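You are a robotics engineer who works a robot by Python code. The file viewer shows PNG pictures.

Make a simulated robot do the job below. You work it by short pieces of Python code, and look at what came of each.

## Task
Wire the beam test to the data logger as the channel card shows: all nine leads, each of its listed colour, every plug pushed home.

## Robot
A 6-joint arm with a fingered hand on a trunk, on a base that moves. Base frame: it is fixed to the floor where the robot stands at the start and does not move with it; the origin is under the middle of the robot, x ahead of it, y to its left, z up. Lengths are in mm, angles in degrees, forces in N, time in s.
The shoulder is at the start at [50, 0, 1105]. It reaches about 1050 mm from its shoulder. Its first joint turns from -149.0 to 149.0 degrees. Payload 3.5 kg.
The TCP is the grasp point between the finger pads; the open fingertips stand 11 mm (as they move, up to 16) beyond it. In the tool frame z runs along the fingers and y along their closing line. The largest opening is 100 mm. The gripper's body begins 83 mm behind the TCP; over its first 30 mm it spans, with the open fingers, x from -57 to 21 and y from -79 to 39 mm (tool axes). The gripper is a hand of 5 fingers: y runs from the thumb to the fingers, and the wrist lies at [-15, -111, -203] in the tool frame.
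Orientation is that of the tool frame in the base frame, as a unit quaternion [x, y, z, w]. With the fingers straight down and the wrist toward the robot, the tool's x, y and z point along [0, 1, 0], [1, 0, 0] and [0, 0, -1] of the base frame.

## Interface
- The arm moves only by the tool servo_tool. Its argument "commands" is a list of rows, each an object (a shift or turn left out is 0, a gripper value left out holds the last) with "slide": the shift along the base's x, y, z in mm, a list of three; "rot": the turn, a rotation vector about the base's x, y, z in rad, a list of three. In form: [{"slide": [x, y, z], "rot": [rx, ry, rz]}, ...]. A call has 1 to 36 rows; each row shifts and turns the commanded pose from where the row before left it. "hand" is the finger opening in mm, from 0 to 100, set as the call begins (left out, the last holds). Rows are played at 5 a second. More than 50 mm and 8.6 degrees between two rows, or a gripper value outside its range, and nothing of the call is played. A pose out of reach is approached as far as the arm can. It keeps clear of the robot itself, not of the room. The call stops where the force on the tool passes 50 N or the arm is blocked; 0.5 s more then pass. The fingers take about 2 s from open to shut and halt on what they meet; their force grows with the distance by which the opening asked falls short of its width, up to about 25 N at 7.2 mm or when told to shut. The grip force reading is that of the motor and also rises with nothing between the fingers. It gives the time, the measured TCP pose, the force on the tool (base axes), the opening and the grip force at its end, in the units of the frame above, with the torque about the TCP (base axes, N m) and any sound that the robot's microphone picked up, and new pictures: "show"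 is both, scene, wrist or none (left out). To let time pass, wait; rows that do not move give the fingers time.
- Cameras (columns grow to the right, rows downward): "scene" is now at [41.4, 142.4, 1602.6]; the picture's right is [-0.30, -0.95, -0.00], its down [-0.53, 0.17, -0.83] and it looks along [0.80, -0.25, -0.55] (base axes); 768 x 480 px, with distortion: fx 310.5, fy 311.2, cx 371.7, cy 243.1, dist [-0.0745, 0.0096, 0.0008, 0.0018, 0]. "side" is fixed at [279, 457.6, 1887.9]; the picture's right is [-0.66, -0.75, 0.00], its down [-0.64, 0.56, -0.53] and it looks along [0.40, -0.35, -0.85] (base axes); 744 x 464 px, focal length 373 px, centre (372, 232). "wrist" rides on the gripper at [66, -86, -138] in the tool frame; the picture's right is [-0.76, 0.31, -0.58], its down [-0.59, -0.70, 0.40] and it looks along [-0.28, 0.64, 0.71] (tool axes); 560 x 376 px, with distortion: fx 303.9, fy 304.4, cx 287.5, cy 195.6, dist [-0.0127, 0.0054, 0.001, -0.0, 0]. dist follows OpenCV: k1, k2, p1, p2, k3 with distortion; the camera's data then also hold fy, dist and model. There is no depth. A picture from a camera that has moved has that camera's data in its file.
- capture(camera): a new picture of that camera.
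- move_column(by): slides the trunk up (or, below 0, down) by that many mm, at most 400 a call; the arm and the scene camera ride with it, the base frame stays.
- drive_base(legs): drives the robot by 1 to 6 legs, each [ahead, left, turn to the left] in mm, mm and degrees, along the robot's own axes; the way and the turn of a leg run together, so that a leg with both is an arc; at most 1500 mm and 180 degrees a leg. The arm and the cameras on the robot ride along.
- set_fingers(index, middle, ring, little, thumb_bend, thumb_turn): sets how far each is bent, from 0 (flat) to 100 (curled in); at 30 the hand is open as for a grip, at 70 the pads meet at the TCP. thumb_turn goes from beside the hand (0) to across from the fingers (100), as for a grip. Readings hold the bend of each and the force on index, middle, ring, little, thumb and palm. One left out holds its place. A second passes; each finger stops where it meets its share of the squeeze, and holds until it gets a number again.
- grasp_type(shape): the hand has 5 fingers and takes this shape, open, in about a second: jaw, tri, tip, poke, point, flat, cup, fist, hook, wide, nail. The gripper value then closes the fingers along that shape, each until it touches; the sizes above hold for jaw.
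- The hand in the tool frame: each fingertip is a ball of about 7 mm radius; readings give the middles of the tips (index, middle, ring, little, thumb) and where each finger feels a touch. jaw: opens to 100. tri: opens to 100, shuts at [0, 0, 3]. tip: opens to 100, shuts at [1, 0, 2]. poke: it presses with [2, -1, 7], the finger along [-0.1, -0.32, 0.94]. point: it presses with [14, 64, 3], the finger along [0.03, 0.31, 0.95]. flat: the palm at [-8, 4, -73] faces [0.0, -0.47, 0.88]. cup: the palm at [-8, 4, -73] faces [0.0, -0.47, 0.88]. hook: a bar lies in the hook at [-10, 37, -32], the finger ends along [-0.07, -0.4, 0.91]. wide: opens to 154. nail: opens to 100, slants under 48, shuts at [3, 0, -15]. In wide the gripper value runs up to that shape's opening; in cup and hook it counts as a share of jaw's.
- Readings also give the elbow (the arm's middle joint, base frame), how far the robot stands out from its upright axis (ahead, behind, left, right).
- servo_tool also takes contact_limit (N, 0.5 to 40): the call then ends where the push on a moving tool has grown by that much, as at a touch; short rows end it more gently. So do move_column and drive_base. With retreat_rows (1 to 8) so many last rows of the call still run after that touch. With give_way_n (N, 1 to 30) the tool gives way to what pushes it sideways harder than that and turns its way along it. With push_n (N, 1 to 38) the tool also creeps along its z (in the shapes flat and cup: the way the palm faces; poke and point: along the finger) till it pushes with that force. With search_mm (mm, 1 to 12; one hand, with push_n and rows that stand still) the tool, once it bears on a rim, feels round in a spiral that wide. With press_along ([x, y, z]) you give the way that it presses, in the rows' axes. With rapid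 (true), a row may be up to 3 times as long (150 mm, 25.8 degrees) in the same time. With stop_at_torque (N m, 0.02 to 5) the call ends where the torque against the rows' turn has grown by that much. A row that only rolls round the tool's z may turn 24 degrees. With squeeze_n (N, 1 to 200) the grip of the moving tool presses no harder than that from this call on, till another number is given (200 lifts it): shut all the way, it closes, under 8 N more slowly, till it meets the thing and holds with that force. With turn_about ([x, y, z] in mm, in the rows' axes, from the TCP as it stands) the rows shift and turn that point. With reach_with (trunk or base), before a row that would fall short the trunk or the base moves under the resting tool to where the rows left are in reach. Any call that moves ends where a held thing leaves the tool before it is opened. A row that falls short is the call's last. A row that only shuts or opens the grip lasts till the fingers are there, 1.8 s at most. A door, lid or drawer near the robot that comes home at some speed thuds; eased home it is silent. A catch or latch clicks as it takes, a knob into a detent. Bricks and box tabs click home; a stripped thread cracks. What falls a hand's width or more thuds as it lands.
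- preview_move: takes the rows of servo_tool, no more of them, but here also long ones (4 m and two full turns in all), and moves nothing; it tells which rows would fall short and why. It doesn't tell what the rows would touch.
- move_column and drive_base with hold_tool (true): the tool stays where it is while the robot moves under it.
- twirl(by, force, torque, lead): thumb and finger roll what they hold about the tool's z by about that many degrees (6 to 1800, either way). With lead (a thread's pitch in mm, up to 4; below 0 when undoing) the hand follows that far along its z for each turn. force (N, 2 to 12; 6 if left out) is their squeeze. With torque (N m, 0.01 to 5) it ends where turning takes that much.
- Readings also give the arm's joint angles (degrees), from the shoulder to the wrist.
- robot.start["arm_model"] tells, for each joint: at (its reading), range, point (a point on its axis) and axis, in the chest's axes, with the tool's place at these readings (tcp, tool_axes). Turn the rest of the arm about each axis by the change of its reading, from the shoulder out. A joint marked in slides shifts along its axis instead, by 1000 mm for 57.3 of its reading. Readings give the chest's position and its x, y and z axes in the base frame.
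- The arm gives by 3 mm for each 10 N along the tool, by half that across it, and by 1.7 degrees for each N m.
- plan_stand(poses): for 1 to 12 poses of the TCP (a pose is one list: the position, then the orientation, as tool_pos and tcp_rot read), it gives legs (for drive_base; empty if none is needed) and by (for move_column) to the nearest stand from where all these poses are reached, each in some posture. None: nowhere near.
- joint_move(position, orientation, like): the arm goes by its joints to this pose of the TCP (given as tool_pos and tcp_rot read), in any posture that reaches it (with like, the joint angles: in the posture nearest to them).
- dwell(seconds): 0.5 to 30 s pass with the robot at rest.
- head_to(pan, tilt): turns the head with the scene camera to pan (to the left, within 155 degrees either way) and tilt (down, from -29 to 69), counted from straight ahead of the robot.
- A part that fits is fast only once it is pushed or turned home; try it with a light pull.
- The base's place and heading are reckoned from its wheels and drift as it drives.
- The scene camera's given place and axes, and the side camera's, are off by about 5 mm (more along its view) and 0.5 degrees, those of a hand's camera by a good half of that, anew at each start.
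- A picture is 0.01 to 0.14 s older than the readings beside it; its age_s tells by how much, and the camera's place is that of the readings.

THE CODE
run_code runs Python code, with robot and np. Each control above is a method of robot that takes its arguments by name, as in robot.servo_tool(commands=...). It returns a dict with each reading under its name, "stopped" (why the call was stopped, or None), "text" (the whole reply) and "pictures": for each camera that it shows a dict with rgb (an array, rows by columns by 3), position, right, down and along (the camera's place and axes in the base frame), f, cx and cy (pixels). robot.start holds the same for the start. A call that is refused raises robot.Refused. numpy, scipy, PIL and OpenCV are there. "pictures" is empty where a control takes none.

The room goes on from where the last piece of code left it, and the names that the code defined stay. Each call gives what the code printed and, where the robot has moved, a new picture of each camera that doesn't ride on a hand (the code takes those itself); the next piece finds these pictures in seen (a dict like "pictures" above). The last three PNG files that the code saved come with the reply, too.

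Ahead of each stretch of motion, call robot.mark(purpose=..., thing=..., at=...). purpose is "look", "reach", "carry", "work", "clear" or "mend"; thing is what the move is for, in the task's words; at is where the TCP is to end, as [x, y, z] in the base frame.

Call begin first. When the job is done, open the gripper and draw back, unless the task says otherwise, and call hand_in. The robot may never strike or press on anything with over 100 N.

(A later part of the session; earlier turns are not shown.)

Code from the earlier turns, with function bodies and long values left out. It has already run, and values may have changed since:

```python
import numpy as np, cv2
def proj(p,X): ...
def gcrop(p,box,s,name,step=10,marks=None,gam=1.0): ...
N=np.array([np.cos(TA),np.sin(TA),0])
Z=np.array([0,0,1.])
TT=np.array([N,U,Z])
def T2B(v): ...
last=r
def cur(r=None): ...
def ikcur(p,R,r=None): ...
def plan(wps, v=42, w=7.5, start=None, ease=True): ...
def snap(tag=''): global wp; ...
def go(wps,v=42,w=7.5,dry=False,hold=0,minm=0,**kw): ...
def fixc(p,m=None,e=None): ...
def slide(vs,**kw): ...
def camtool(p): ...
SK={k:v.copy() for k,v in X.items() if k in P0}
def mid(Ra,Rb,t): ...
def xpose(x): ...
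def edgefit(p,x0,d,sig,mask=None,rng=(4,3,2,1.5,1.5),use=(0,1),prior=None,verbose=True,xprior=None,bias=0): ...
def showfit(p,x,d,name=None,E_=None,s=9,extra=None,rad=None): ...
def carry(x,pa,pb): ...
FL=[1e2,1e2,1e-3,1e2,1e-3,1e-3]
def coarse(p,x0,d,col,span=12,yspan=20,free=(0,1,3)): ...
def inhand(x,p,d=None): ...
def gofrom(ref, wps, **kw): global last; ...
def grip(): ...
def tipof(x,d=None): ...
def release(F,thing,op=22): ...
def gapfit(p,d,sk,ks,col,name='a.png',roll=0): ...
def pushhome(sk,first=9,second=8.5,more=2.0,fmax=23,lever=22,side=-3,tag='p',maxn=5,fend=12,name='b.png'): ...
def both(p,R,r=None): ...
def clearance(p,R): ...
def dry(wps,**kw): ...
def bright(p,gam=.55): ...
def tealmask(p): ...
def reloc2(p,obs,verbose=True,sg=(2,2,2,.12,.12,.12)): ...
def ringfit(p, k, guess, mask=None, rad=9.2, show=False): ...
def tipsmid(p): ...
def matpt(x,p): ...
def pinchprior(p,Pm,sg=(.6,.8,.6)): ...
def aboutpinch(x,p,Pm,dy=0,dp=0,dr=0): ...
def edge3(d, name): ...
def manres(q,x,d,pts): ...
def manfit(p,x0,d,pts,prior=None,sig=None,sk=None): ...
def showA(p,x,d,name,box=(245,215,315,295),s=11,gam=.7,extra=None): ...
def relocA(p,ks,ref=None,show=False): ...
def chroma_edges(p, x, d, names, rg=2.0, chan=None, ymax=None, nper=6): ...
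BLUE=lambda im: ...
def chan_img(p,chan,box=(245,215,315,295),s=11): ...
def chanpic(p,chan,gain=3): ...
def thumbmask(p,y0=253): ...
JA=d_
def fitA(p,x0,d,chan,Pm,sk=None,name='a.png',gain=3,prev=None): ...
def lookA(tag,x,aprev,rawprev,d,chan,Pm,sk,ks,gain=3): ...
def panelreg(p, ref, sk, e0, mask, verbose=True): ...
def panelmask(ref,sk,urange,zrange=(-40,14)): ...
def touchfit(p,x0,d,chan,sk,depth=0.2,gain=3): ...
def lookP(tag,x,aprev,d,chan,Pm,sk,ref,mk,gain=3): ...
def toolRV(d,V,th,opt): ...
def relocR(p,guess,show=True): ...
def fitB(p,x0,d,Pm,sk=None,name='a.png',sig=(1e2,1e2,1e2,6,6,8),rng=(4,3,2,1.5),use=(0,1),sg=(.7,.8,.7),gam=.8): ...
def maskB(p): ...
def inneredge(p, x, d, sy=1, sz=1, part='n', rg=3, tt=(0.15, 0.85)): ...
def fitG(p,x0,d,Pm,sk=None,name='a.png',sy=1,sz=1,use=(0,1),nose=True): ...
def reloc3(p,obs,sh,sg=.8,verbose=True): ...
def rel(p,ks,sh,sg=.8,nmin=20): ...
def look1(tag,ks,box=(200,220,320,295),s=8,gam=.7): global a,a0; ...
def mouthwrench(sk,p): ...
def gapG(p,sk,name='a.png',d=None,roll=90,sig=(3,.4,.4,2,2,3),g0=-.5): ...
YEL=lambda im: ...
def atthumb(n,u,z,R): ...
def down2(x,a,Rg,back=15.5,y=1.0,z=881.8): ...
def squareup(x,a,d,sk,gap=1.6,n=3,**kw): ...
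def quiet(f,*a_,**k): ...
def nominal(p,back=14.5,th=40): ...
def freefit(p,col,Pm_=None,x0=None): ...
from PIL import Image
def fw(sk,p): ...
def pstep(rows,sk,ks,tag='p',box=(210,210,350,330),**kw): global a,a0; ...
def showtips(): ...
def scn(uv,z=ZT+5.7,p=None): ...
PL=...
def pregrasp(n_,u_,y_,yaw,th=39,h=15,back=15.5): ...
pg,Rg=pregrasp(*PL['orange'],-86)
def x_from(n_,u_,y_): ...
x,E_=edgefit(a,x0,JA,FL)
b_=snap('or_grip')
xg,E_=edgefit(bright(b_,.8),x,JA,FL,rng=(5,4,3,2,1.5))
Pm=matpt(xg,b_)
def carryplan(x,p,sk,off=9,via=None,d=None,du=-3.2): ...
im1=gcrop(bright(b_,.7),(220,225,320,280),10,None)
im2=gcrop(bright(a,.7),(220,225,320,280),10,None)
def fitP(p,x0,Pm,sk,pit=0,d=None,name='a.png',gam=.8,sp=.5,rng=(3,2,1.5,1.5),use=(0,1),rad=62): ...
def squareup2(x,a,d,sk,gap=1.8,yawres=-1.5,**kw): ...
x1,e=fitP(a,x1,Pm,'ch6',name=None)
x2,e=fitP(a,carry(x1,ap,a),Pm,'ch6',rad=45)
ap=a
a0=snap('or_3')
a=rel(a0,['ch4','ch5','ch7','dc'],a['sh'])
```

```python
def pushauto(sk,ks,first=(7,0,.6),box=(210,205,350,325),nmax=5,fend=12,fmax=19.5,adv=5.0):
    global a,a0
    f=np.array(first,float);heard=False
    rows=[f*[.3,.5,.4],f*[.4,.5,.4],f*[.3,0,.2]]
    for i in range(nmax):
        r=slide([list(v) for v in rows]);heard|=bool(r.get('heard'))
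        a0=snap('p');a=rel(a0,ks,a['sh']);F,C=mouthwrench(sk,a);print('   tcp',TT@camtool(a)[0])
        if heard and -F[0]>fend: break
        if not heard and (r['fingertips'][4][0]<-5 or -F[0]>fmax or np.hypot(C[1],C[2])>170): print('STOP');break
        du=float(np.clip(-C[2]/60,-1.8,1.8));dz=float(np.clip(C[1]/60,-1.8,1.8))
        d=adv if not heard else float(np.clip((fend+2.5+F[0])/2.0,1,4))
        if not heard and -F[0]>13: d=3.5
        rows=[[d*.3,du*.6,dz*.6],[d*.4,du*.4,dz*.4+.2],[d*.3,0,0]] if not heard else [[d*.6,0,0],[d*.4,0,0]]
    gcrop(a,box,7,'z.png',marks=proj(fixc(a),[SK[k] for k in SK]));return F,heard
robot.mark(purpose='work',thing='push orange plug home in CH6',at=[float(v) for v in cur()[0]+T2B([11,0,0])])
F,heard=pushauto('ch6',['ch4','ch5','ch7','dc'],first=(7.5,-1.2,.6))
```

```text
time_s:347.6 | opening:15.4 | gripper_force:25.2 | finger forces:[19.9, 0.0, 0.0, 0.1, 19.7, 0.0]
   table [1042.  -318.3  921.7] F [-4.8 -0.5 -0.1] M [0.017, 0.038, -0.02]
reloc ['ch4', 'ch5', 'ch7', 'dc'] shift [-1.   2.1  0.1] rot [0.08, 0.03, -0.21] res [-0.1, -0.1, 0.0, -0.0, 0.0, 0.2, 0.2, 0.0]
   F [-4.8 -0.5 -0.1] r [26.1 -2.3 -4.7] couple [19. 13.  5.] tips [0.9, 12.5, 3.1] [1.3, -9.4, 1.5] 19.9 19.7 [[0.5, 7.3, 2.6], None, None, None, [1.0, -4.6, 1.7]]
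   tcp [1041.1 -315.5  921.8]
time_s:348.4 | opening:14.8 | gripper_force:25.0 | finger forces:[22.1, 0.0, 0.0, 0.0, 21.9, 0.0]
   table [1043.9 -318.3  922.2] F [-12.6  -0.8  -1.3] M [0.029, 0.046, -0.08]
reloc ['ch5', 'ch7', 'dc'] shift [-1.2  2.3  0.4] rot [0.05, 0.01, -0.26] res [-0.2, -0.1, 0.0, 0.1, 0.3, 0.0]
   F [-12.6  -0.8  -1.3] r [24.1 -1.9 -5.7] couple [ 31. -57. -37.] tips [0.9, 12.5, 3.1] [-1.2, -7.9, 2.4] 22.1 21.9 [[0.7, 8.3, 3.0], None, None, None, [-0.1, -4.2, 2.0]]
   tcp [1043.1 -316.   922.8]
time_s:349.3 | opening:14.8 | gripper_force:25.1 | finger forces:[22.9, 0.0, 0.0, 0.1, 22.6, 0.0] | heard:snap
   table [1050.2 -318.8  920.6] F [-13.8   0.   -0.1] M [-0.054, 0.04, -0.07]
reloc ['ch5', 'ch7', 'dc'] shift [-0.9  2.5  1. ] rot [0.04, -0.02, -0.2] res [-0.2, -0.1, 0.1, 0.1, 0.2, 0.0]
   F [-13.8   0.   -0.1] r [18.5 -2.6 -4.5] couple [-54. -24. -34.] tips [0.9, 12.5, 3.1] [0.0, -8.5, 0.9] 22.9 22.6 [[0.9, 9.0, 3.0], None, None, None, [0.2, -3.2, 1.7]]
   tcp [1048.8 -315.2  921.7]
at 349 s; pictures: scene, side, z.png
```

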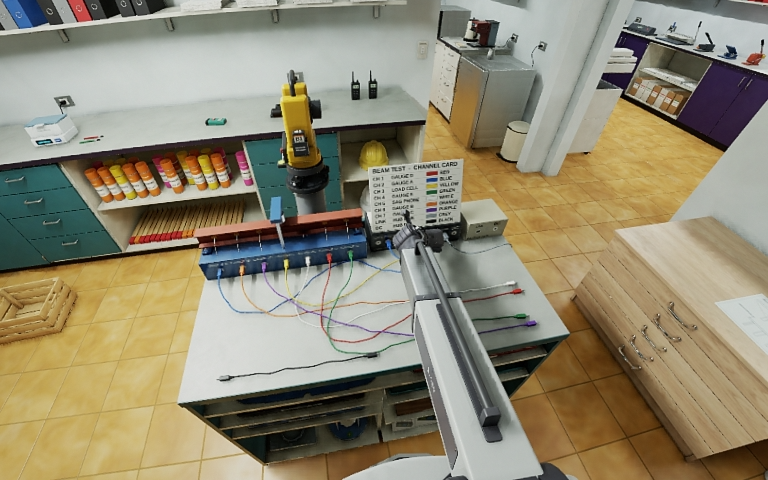

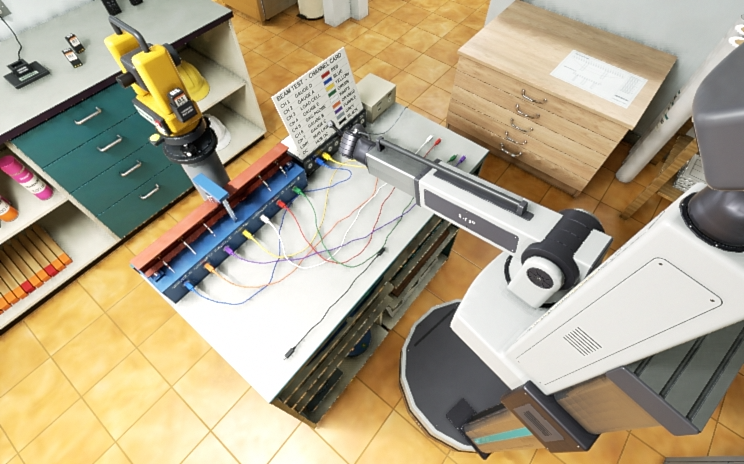

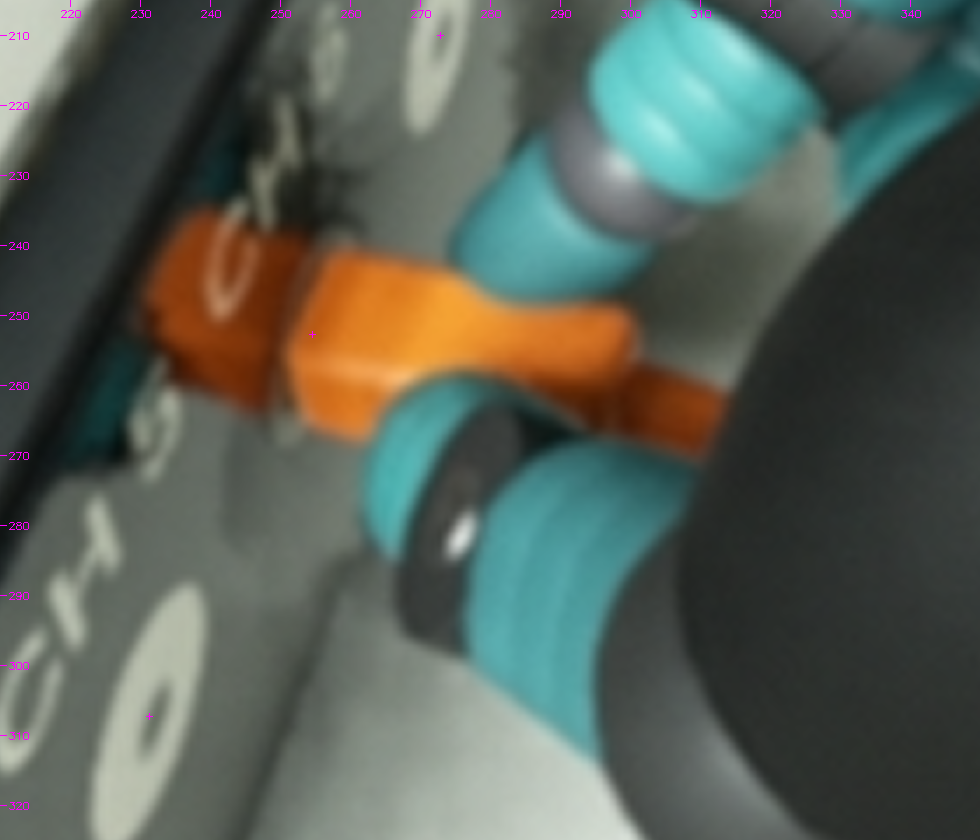

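```python
xg_=gapfit(a,JA,'ch6',None,None,name=None)
gap=(TT@SK['ch6'])[0]-xg_[0]
def nextplug(nm,thing,done,F,yaw=-86,th=39,via=None):
    global a,x,Rg,pg
    r=release(F,done,op=17)
    pg,Rg=pregrasp(*PL[nm],yaw,th);p0,Rc=cur();n0,u0,z0=TT@p0;n1,u1,z1=TT@pg
    wps=[(T2B([n0-10,u0,z0+22]),Rc),(T2B([n0-55,u0-25,968]),mid(Rc,Rg,.15)),(T2B([n1+25,u1+45,935]),mid(Rc,Rg,.85)),(pg,Rg)]
    out=plan(wps);cl=min(clearance(p,R) for p,R in out[1:]);print('clearance',cl,'margin',min(ikcur(p,R)[0] for p,R in out))
    robot.mark(purpose='reach',thing=thing,at=[float(v) for v in pg])
    r=go(wps);a=snap(nm+'_pre');return a
if gap<1.3:
    a=nextplug('white','white plug (logger end)','orange plug in CH6',F)
    x0=x_from(*PL['white'])
    try: x0=coarse(a,x0,JA,'white',span=8)
    except Exception as ex: print(ex)
    x,E_=edgefit(a,x0,JA,FL);showfit(a,x,JA,'a.png',E_,rad=80)
```

```text
p fit [1067.1 -317.8  917.2   -0.1   -0.7    1.1] sd [0.1 0.2 0.2 1.6 1.3 2.4] n 24 med|e| 0.12 mean -0.07
   gap ch6 0.2 side 0.1
time_s:350.7 | opening:17.7 | gripper_force:0.1 | finger forces:[0.1, 0.0, 0.1, 0.0, 0.1, 0.0]
   table [1047.2 -317.9  919.1] F [0.  0.1 0.5] M [0.0, 0.0, 0.0]
clearance (18.9, 'table', 6) margin 2.7338281527273125
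time_s:353.8 | opening:17.8 | gripper_force:0.0 | finger forces:[0.0, 0.0, 0.0, 0.1, 0.1, 0.1]
   table [ 839.9 -545.1  896.1] err [ 0.3  0.9 -0.7] [-0.1 -0.3 -0. ] F [-0.   0.3 -0.9]
'white'
white_pre fit [ 837.2 -563.2  877.7  -89.2   -0.     0. ] sd [0.1 0.1 0.  0.8 0.  0. ] n 29 med|e| 0.19 mean -0.13
at 354 s; pictures: scene, side, a.png
```

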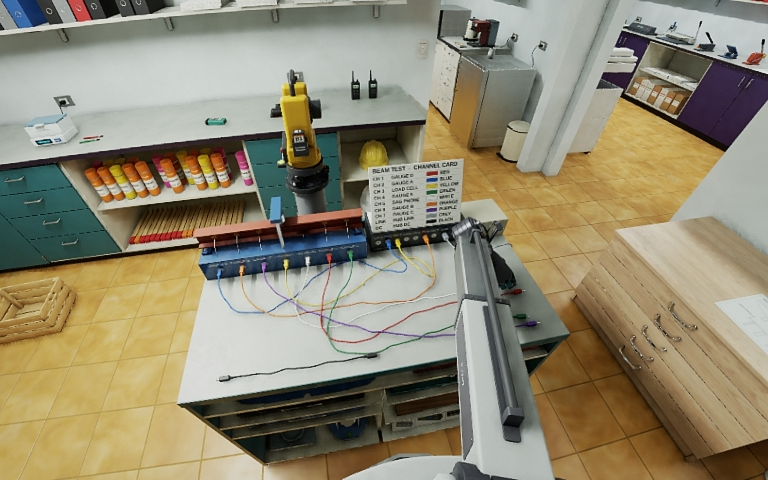

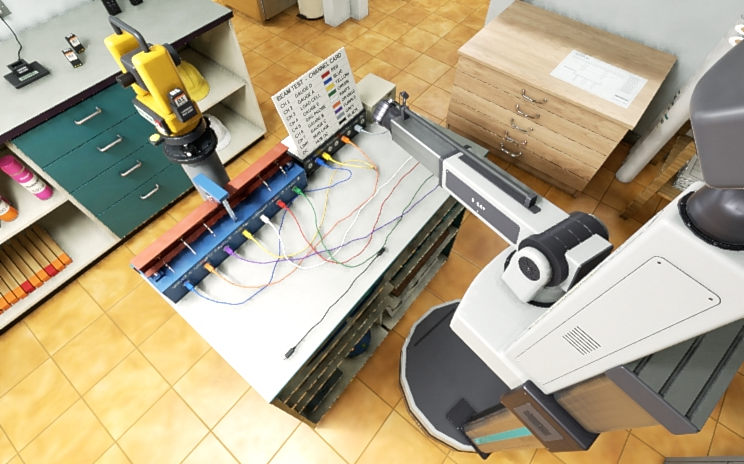

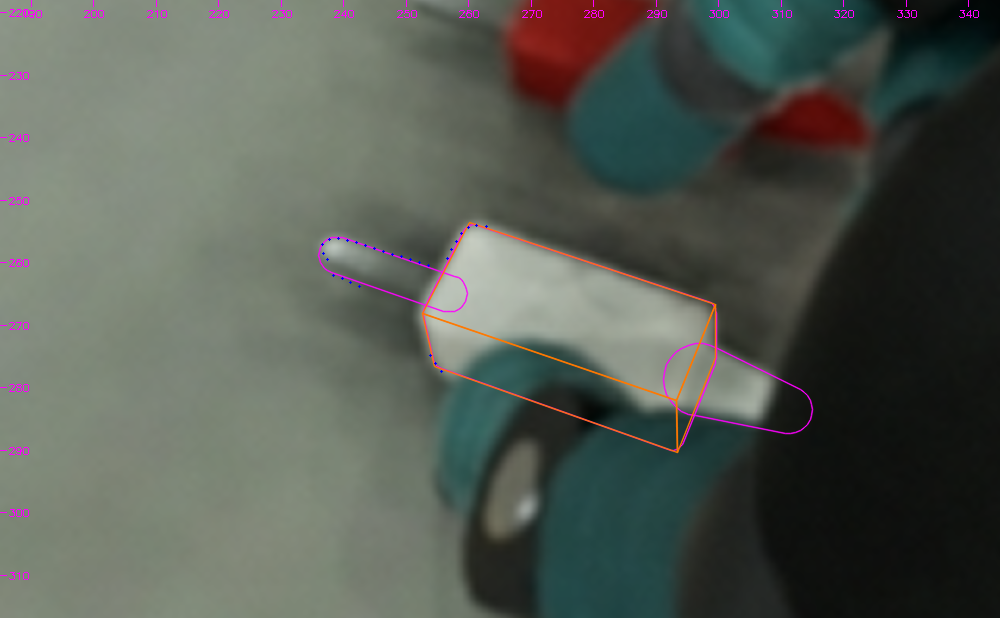

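```python
def pickit(x,a,Rg,tag,back=16.0,z=882.0):
    r=down2(x,a,Rg,back=back,y=1.0,z=z)
    r=grip();print(r['finger forces'],TT@np.array(r['force']))
    b_=snap(tag+'_grip');pb=bright(b_,.8)
    xg,E_=edgefit(pb,x,JA,FL,rng=(5,4,3,2,1.5));showfit(pb,xg,JA,'a.png',E_,rad=62);inhand(xg,b_,JA);Pm=matpt(xg,b_);print('Pm',Pm)
    xx,_=edgefit(pb,xg,JA,(1e2,1e2,1e2,6,6,8),rng=(2,1.5,1.5),prior=pinchprior(b_,Pm,(.7,.8,.7)),mask=maskB(b_))
    return b_,xg,Pm,xx[4]
b_,xg,Pm,pb0=pickit(x,a,Rg,'white')
pt,Rt,p0,Rc=carryplan(xg,b_,'ch5',off=9.5);print(TT@pt)
wps=[(p0+T2B([3,6,22]),Rc),(T2B([905,-430,945]),mid(Rc,Rt,.35)),(T2B([975,-303,940]),mid(Rc,Rt,.85)),(pt-N*14+Z*2,Rt),(pt,Rt)]
dry(wps,v=32,w=6.5)
```

```text
time_s:355.2 | opening:17.8 | gripper_force:0.1 | finger forces:[0.0, 0.0, 0.0, 0.0, 0.0, 0.1]
   moved [ -0.5  -1.3 -15.4] F [-0.4  0.2 -0.1] None [ 838.8 -546.1  881.8]
time_s:356.5 | opening:15.1 | gripper_force:24.0 | finger forces:[20.1, 0.1, 0.0, 0.1, 20.1, 0.0]
   table [ 838.8 -546.1  881.8] F [-0.5  0.3  0. ] M [0.024, -0.035, 0.02]
[0.9, 13.5, 3.3] [1.1, -7.8, 0.8] [[1.2, 9.7, 1.9], None, None, None, [1.1, -2.8, 1.9]]
[20.1, 0.1, 0.0, 0.1, 20.1, 0.0] [-0.5  0.3  0. ]
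white_grip fit [ 838.9 -563.1  877.7  -83.3   -0.     0. ] sd [0.1 0.1 0.  0.5 0.  0. ] n 52 med|e| 0.29 mean 0.01
   centre in tool [0.  2.5 5.8] tcp [ 839.5 -546.   882.2]
Pm [-15.   -0.3   3.5]
white_grip fit [ 838.9 -563.   877.6  -85.3   -2.9    7.5] sd [0.3 0.2 0.5 0.8 1.2 3.1] n 56 med|e| 0.18 mean -0.01
[1026.7 -284.1  922. ]
15 [(22.0, 'table', 6), (38.4, 'table', 6), (51.0, 'table', 6), (60.4, 'table', 6), (65.8, 'table', 6), (66.9, 'table', 6), (66.7, 'table', 6), (66.3, 'table', 6), (65.7, 'table', 6), (64.8, 'table', 6), (63.6, 'table', 6), (62.1, 'table', 6), (55.3, 'table', 6), (43.8, 'log', 1), (29.7, 'log', 1)]
[[-46, -101, 169], [-50, -94, 160], [-52, -85, 153], [-53, -73, 144], [-52, -58, 133], [-51, -52, 128]] margin 3
every row is in reach
fingertips at the last pose, as now bent (base frame): [[1065.0, -106.0, 921.0], [1028.0, -83.0, 947.0], [1011.0, -81.0, 944.0], [999.0, -83.0, 945.0], [1061.0, -85.0, 922.0]]
at 356 s; pictures: scene, side, a.png
```

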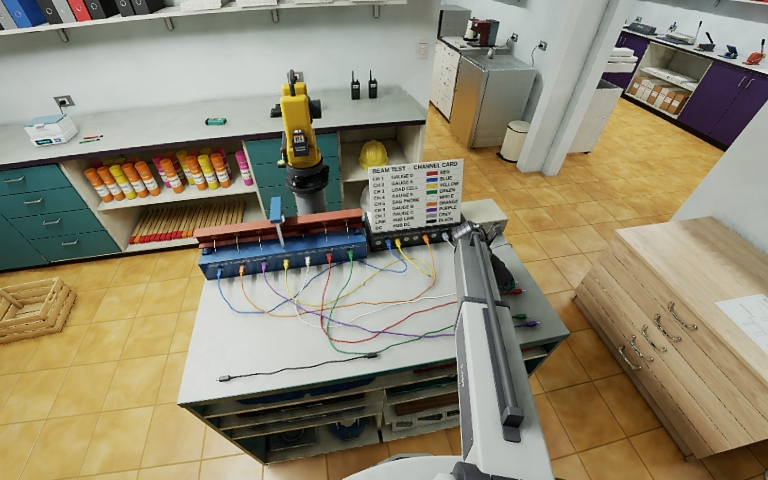

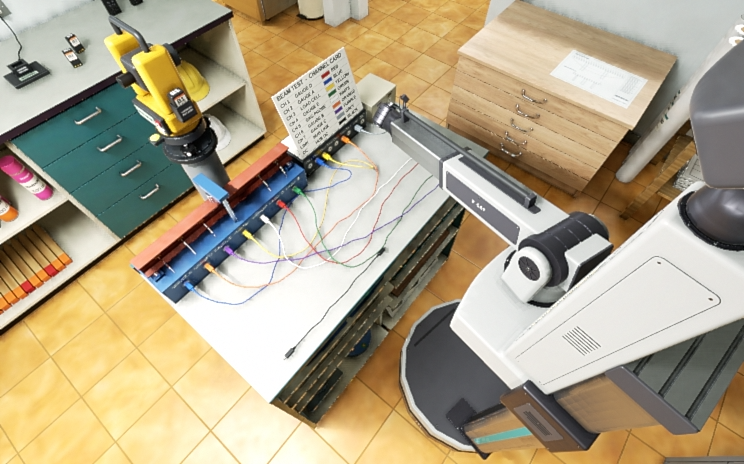

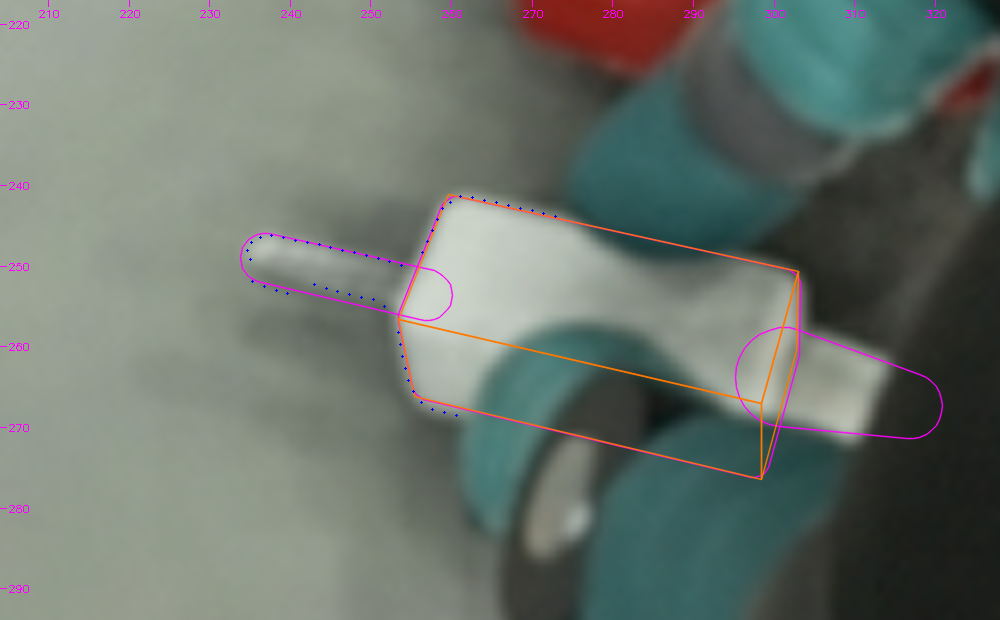

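```python
robot.mark(purpose='carry',thing='white plug to CH5',at=[float(v) for v in pt+N*23])
r=gofrom(b_,wps,v=32,w=6.5)
a0=snap('wh_1');a=rel(a0,['ch4','ch5','ch7','dc'],[-.8,2.5,.5])
xf,e=fitB(a,carry(xg,b_,a),JA,Pm,'ch5',name=None)
x1,e=fitP(a,xf,Pm,'ch5',pit=xf[4]-pb0*.8)
```

```text
time_s:360.0 | opening:15.1 | gripper_force:25.2 | finger forces:[21.3, 0.0, 0.0, 0.1, 21.3, 0.0]
   table [1026.4 -284.1  921.1] err [-0.2 -0.1 -0.9] [-0.   0.2 -0.1] F [0.6 0.8 0. ]
reloc ['ch4', 'ch5', 'ch7', 'dc'] shift [-0.3  2.7  1.3] rot [0.01, -0.03, -0.13] res [-0.1, -0.1, -0.0, 0.1, 0.0, 0.0, 0.2, -0.0]
wh_1 fit [1041.3 -283.   917.2    0.4   -3.3    5.6] sd [0.2 0.3 0.5 0.8 1.4 3.1] n 45 med|e| 0.17 mean 0.04
  e [11.8 -0.9  0.9] prior [ 0.8  0.7 -0.3] tips [2.1, 12.0, 2.8] [-0.8, -8.4, 1.2]
wh_1 fit [1041.4 -283.   917.3    1.6   -1.3    4.3] sd [0.1 0.2 0.3 0.5 0.5 3. ] n 47 med|e| 0.21 mean 0.1
  e [11.7 -1.3  0.2] prior [0.3 0.7 0. ] tips [2.1, 12.0, 2.8] [-0.8, -8.4, 1.2] tcp [1024.6 -281.3  922.1]
at 360 s; pictures: scene, side, a.png
```

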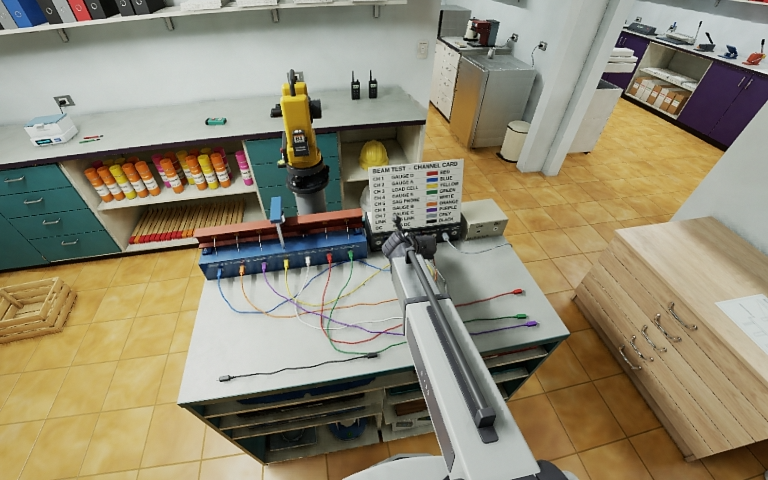

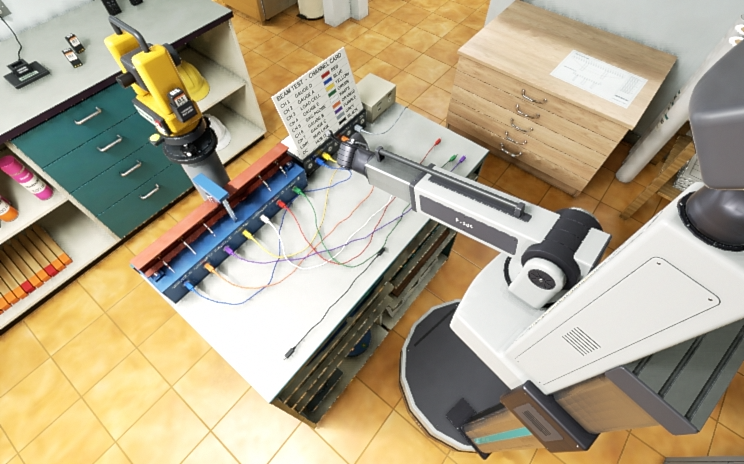

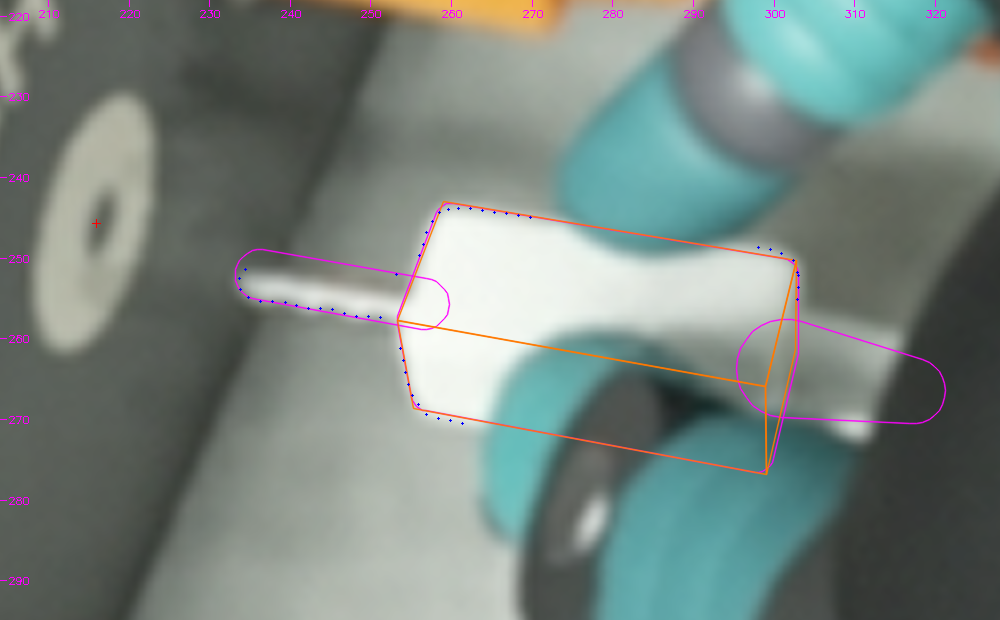

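```python
r=squareup2(x1,a,JA,'ch5',gap=2.3,yawres=-1.5)
ap=a;a0=snap('wh_2');a=rel(a0,['ch4','ch5','ch7','dc'],a['sh'])
x2,e=fitP(a,carry(x1,ap,a),Pm,'ch5',rad=45,pit=x1[4])
xb,e_=fitP(a,x2,Pm,'ch5',pit=x1[4],use=(0,),name=None)
gcrop(bright(a,.7),(218,232,268,272),16,'z.png');
```

```text
step [9.6 0.7 0.2] [ 0.  -0.  -3.6]
time_s:360.9 | opening:15.1 | gripper_force:24.5 | finger forces:[21.4, 0.0, 0.1, 0.0, 21.3, 0.0]
reloc ['ch4', 'ch5', 'ch7', 'dc'] shift [0.7 2.4 0.4] rot [0.08, -0.02, -0.18] res [-0.1, -0.3, -0.1, 0.2, -0.0, 0.2, 0.2, -0.0]
wh_2 fit [1050.8 -282.4  918.7   -1.4   -1.4    5.5] sd [0.1 0.2 0.3 0.4 0.5 3.1] n 57 med|e| 0.25 mean 0.01
  e [ 2.3 -1.1 -1.2] prior [0.7 0.5 0.1] tips [2.1, 12.0, 2.8] [-0.2, -8.3, 0.4] tcp [1033.8 -280.1  922.9]
wh_2 fit [1050.8 -282.3  918.8   -1.6   -1.4    5.7] sd [0.1 0.2 0.3 0.7 0.5 3. ] n 32 med|e| 0.19 mean -0.11
  e [ 2.3 -1.1 -1.3] prior [0.7 0.4 0.1] tips [2.1, 12.0, 2.8] [-0.2, -8.3, 0.4] tcp [1033.8 -280.1  922.9]
at 361 s; pictures: scene, side, a.png, z.png
```

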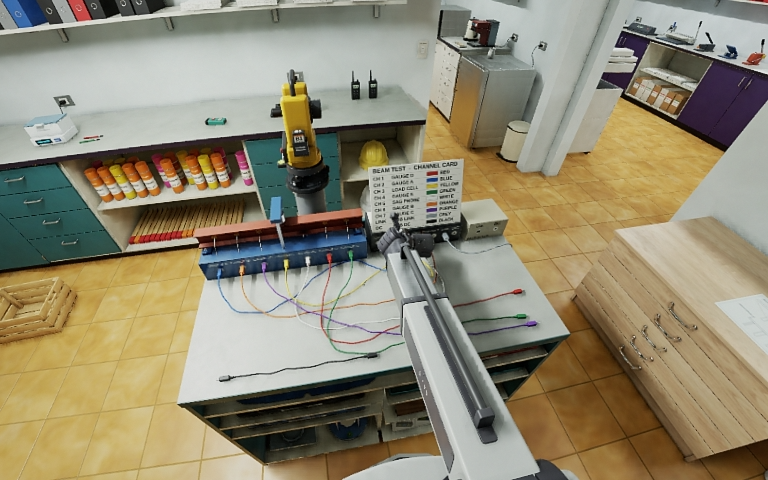

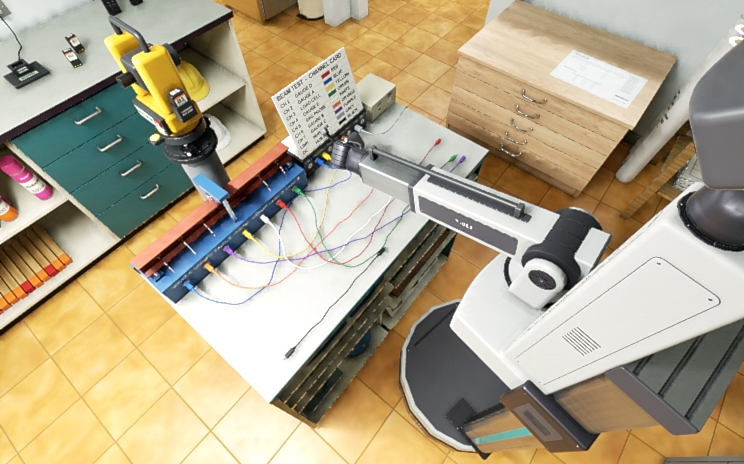

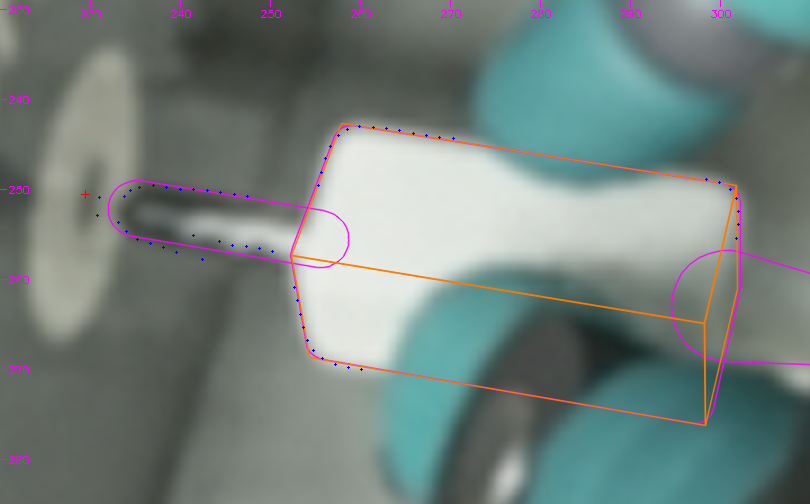

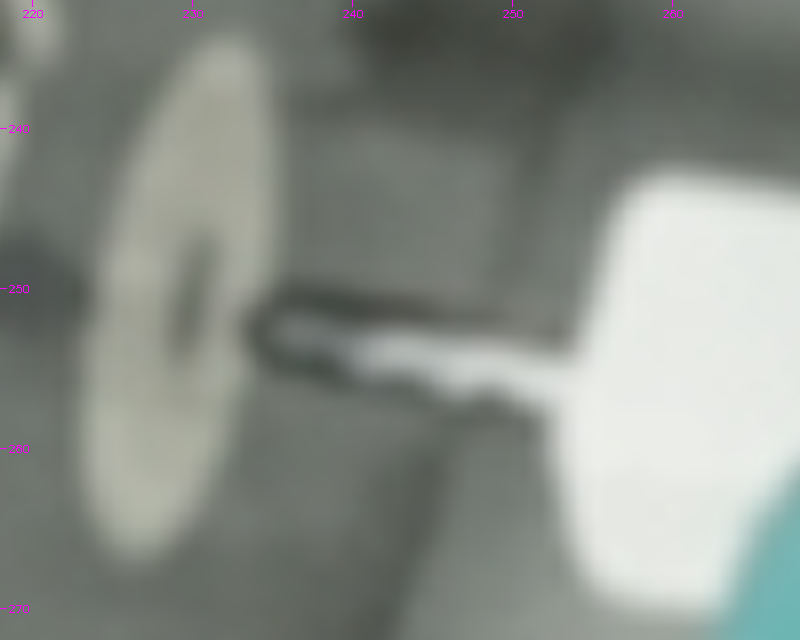

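```python
r=slide([[0,-.8,-.9],[.6,-.5,-.6],[2,0,0],[2,0,0],[2,0,0]],contact_limit=2.5)
ap=a;a0=snap('wh_3');a=rel(a0,['ch4','ch7','dc'],a['sh'])
x3,e=fitP(a,carry(x2,ap,a),Pm,'ch5',rad=45,use=(0,),sp=1.5,pit=x2[4]);mouthwrench('ch5',a);
```

```text
time_s:363.0 | stopped:stopped in row 5: the force on the tool chan | opening:15.2 | gripper_force:24.7 | finger forces:[21.2, 0.1, 0.0, 0.1, 22.4, 0.0]
   table [1041.  -284.9  921.4] F [-1.4  1.4 -0.8] M [0.029, -0.005, 0.01]
reloc ['ch4', 'ch7', 'dc'] shift [-0.8  2.9  0.9] rot [0.02, 0.06, -0.29] res [-0.2, -0.0, 0.1, 0.0, 0.3, -0.0]
wh_3 fit [1057.  -284.3  917.3   -1.3   -2.3    6.1] sd [0.1 0.3 0.4 1.1 1.3 3.3] n 28 med|e| 0.16 mean -0.04
  e [-3.9  0.8  0.4] prior [0.7 0.3 0.1] tips [2.1, 12.0, 2.8] [-0.2, -8.3, 0.4] tcp [1040.  -282.2  921.6]
   F [-1.4  1.4 -0.8] r [27.6 -1.6 -4.5] couple [ 22. -34. -26.] tips [2.1, 12.0, 2.8] [-0.2, -8.3, 0.4] 21.2 22.4 [[1.6, 8.0, 2.5], None, None, None, [0.8, -3.3, 2.5]]
at 363 s; pictures: scene, side, a.png
```

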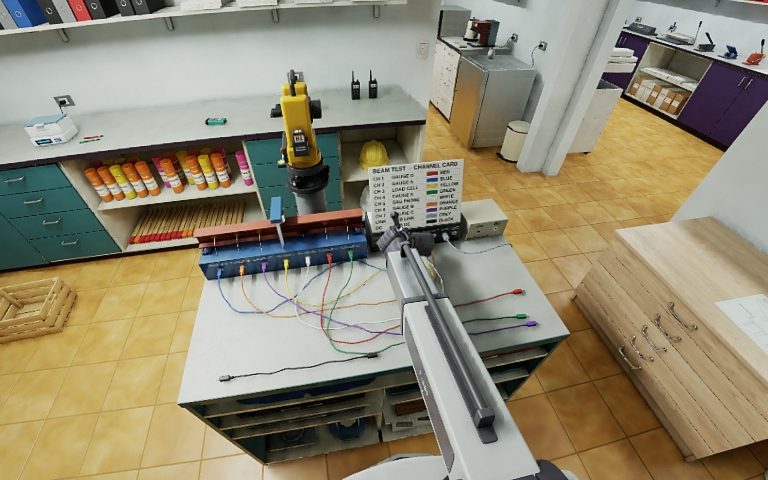

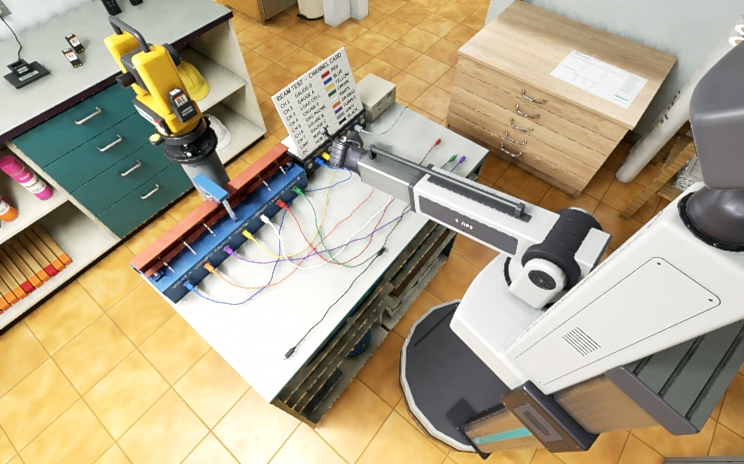

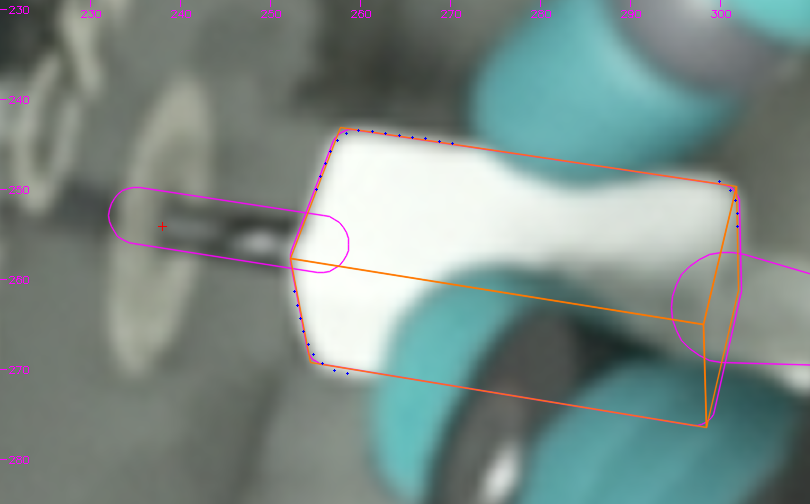

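```python
robot.mark(purpose='work',thing='push white plug home in CH5',at=[float(v) for v in cur()[0]+T2B([11,0,0])])
F,heard=pushauto('ch5',['ch4','ch7','dc'],first=(8,.6,.3))
xg_=gapfit(a,JA,'ch5',None,None,name=None)
```

```text
time_s:363.8 | opening:15.2 | gripper_force:25.0 | finger forces:[21.5, 0.1, 0.1, 0.1, 22.6, 0.1]
   table [1048.  -284.7  922.5] F [-6.1  1.6  0. ] M [0.004, 0.02, 0.05]
reloc ['ch4', 'ch7', 'dc'] shift [-0.3  1.8  0.2] rot [0.03, -0.01, -0.19] res [-0.1, -0.2, -0.0, 0.3, 0.2, -0.1]
   F [-6.1  1.6  0. ] r [22.  -1.8 -5.6] couple [ -6. -15.  25.] tips [2.1, 12.0, 2.8] [-0.2, -8.3, 0.4] 21.5 22.6 [[0.7, 7.9, 1.6], None, None, None, [-0.3, -3.8, 2.4]]
   tcp [1045.6 -282.1  922.8]
time_s:364.6 | opening:15.1 | gripper_force:24.6 | finger forces:[22.1, 0.1, 0.0, 0.0, 22.8, 0.0]
   table [1048.9 -284.5  922.5] F [-12.5   0.6  -0.2] M [-0.047, 0.019, -0.02]
reloc ['ch4', 'ch7', 'dc'] shift [-0.6  2.7  1. ] rot [-0.01, 0.0, -0.21] res [-0.2, -0.0, 0.1, 0.1, 0.2, -0.1]
   F [-12.5   0.6  -0.2] r [19.5 -2.  -5.7] couple [-51. -56.  -7.] tips [0.8, 12.1, 2.4] [-1.2, -7.7, 1.1] 22.1 22.8 [[1.1, 7.5, 1.7], None, None, None, [0.3, -4.3, 2.2]]
   tcp [1048.1 -281.9  922.8]
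time_s:365.4 | opening:15.1 | gripper_force:23.9 | finger forces:[21.9, 0.0, 0.0, 0.0, 23.0, 0.1] | heard:snap
   table [1053.4 -285.7  922.2] F [-16.8   0.8   0.3] M [0.015, 0.028, -0.04]
reloc ['ch4', 'ch7', 'dc'] shift [0.1 2.6 0.8] rot [0.07, -0.01, -0.32] res [-0.2, -0.1, 0.0, 0.2, 0.3, -0.0]
   F [-16.8   0.8   0.3] r [15.  -2.1 -4.9] couple [ 12. -51. -16.] tips [0.8, 12.1, 2.4] [-1.2, -7.7, 1.1] 21.9 23.0 [[0.7, 7.8, 1.6], None, None, None, [-0.1, -3.9, 2.3]]
   tcp [1052.6 -281.7  922.1]
p fit [1067.5 -284.   917.1   -1.1   -0.3    1.6] sd [0.1 0.2 0.2 1.6 1.3 2.9] n 25 med|e| 0.12 mean -0.01
   gap ch5 0.1 side -0.1
at 365 s; pictures: scene, side, z.png
```

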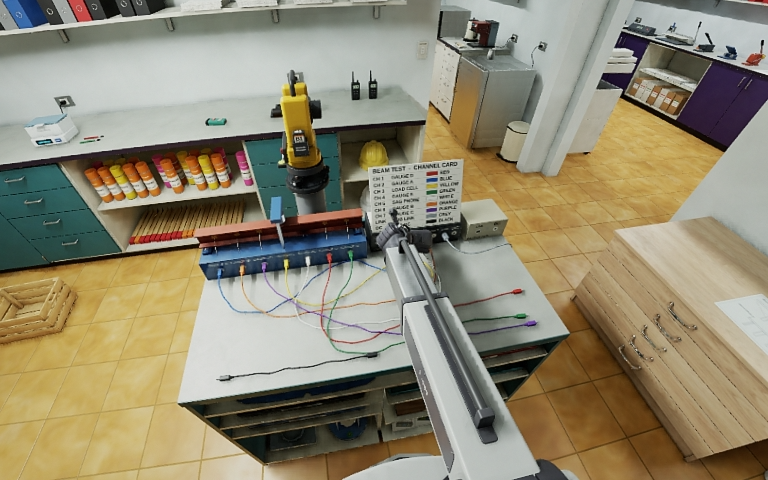

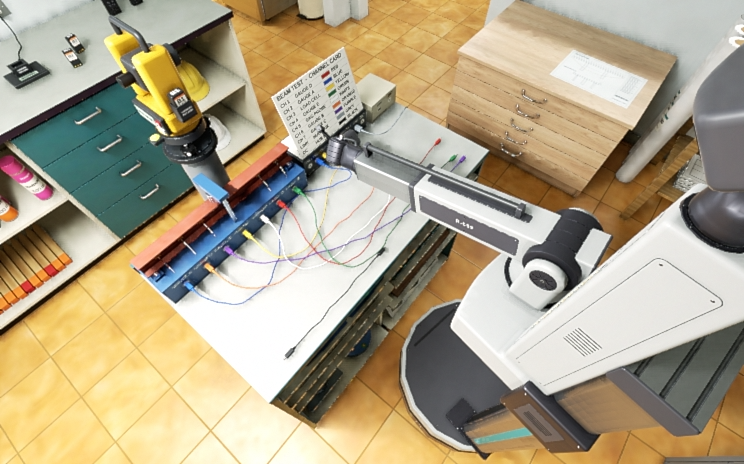

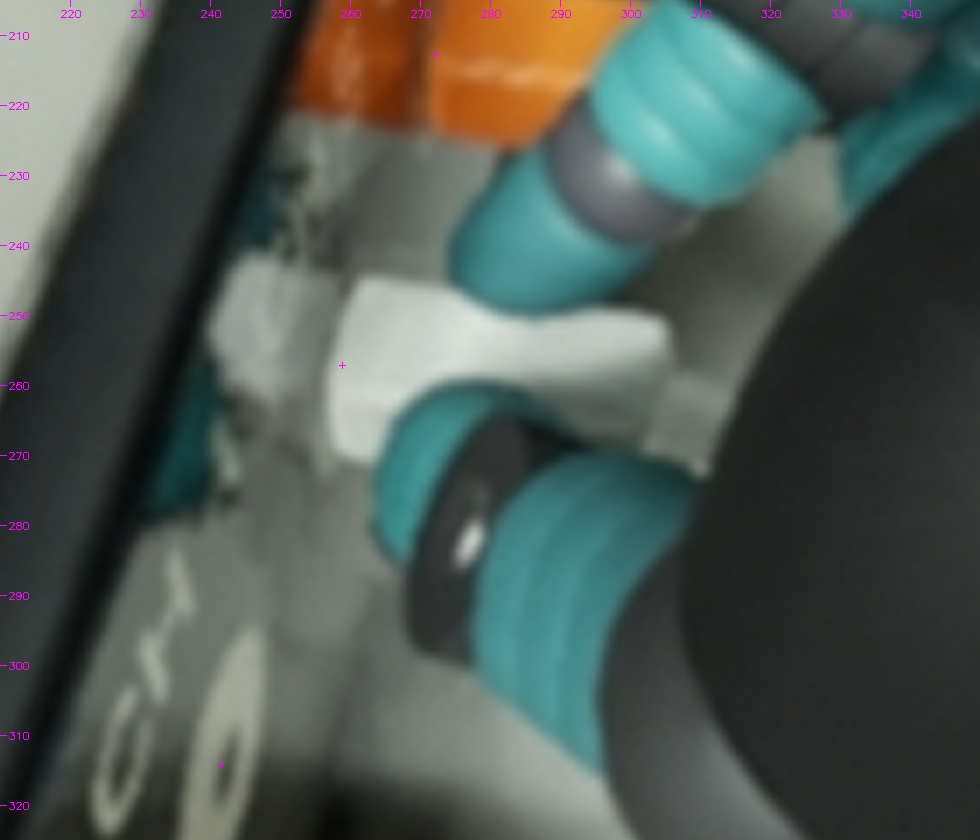

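```python
sc=seen['scene']
for nm,(f_,b2) in dict(red=((521,290.3),(512.5,291)),).items(): pass
gcrop(sc,(440,270,560,345),8,'sc.png',step=10)
a=nextplug('red','red plug (logger end)','white plug in CH5',F)
x0=coarse(a,x_from(*PL['red']),JA,'red',span=8);print(x0)
x,E_=edgefit(bright(a,.8),x0,JA,FL);showfit(bright(a,.8),x,JA,'a.png',E_,rad=80);
```

```text
time_s:366.6 | opening:12.2 | gripper_force:0.1 | finger forces:[1.4, 0.0, 0.0, 0.0, 1.1, 0.0]
   table [1051.  -285.6  919.9] F [0.7 0.5 0.5] M [0.018, -0.013, -0.01]
clearance (18.9, 'table', 6) margin 3.3425325334095533
time_s:369.6 | opening:17.5 | gripper_force:0.0 | finger forces:[0.0, 0.0, 0.0, 0.0, 0.0, 0.0]
   table [ 807.6 -549.4  895.4] err [ 1.5  2.2 -1.4] [ 0.2 -0.3  0.2] F [-0.8 -0.6  0.3]
[ 805.4 -569.2  877.7  -88.5   -0.     0. ]
red_pre fit [ 805.7 -568.4  877.7  -90.9   -0.    -0. ] sd [0.1 0.1 0.  0.3 0.  0. ] n 60 med|e| 0.15 mean 0.03
at 370 s; pictures: scene, side, sc.png, a.png
```

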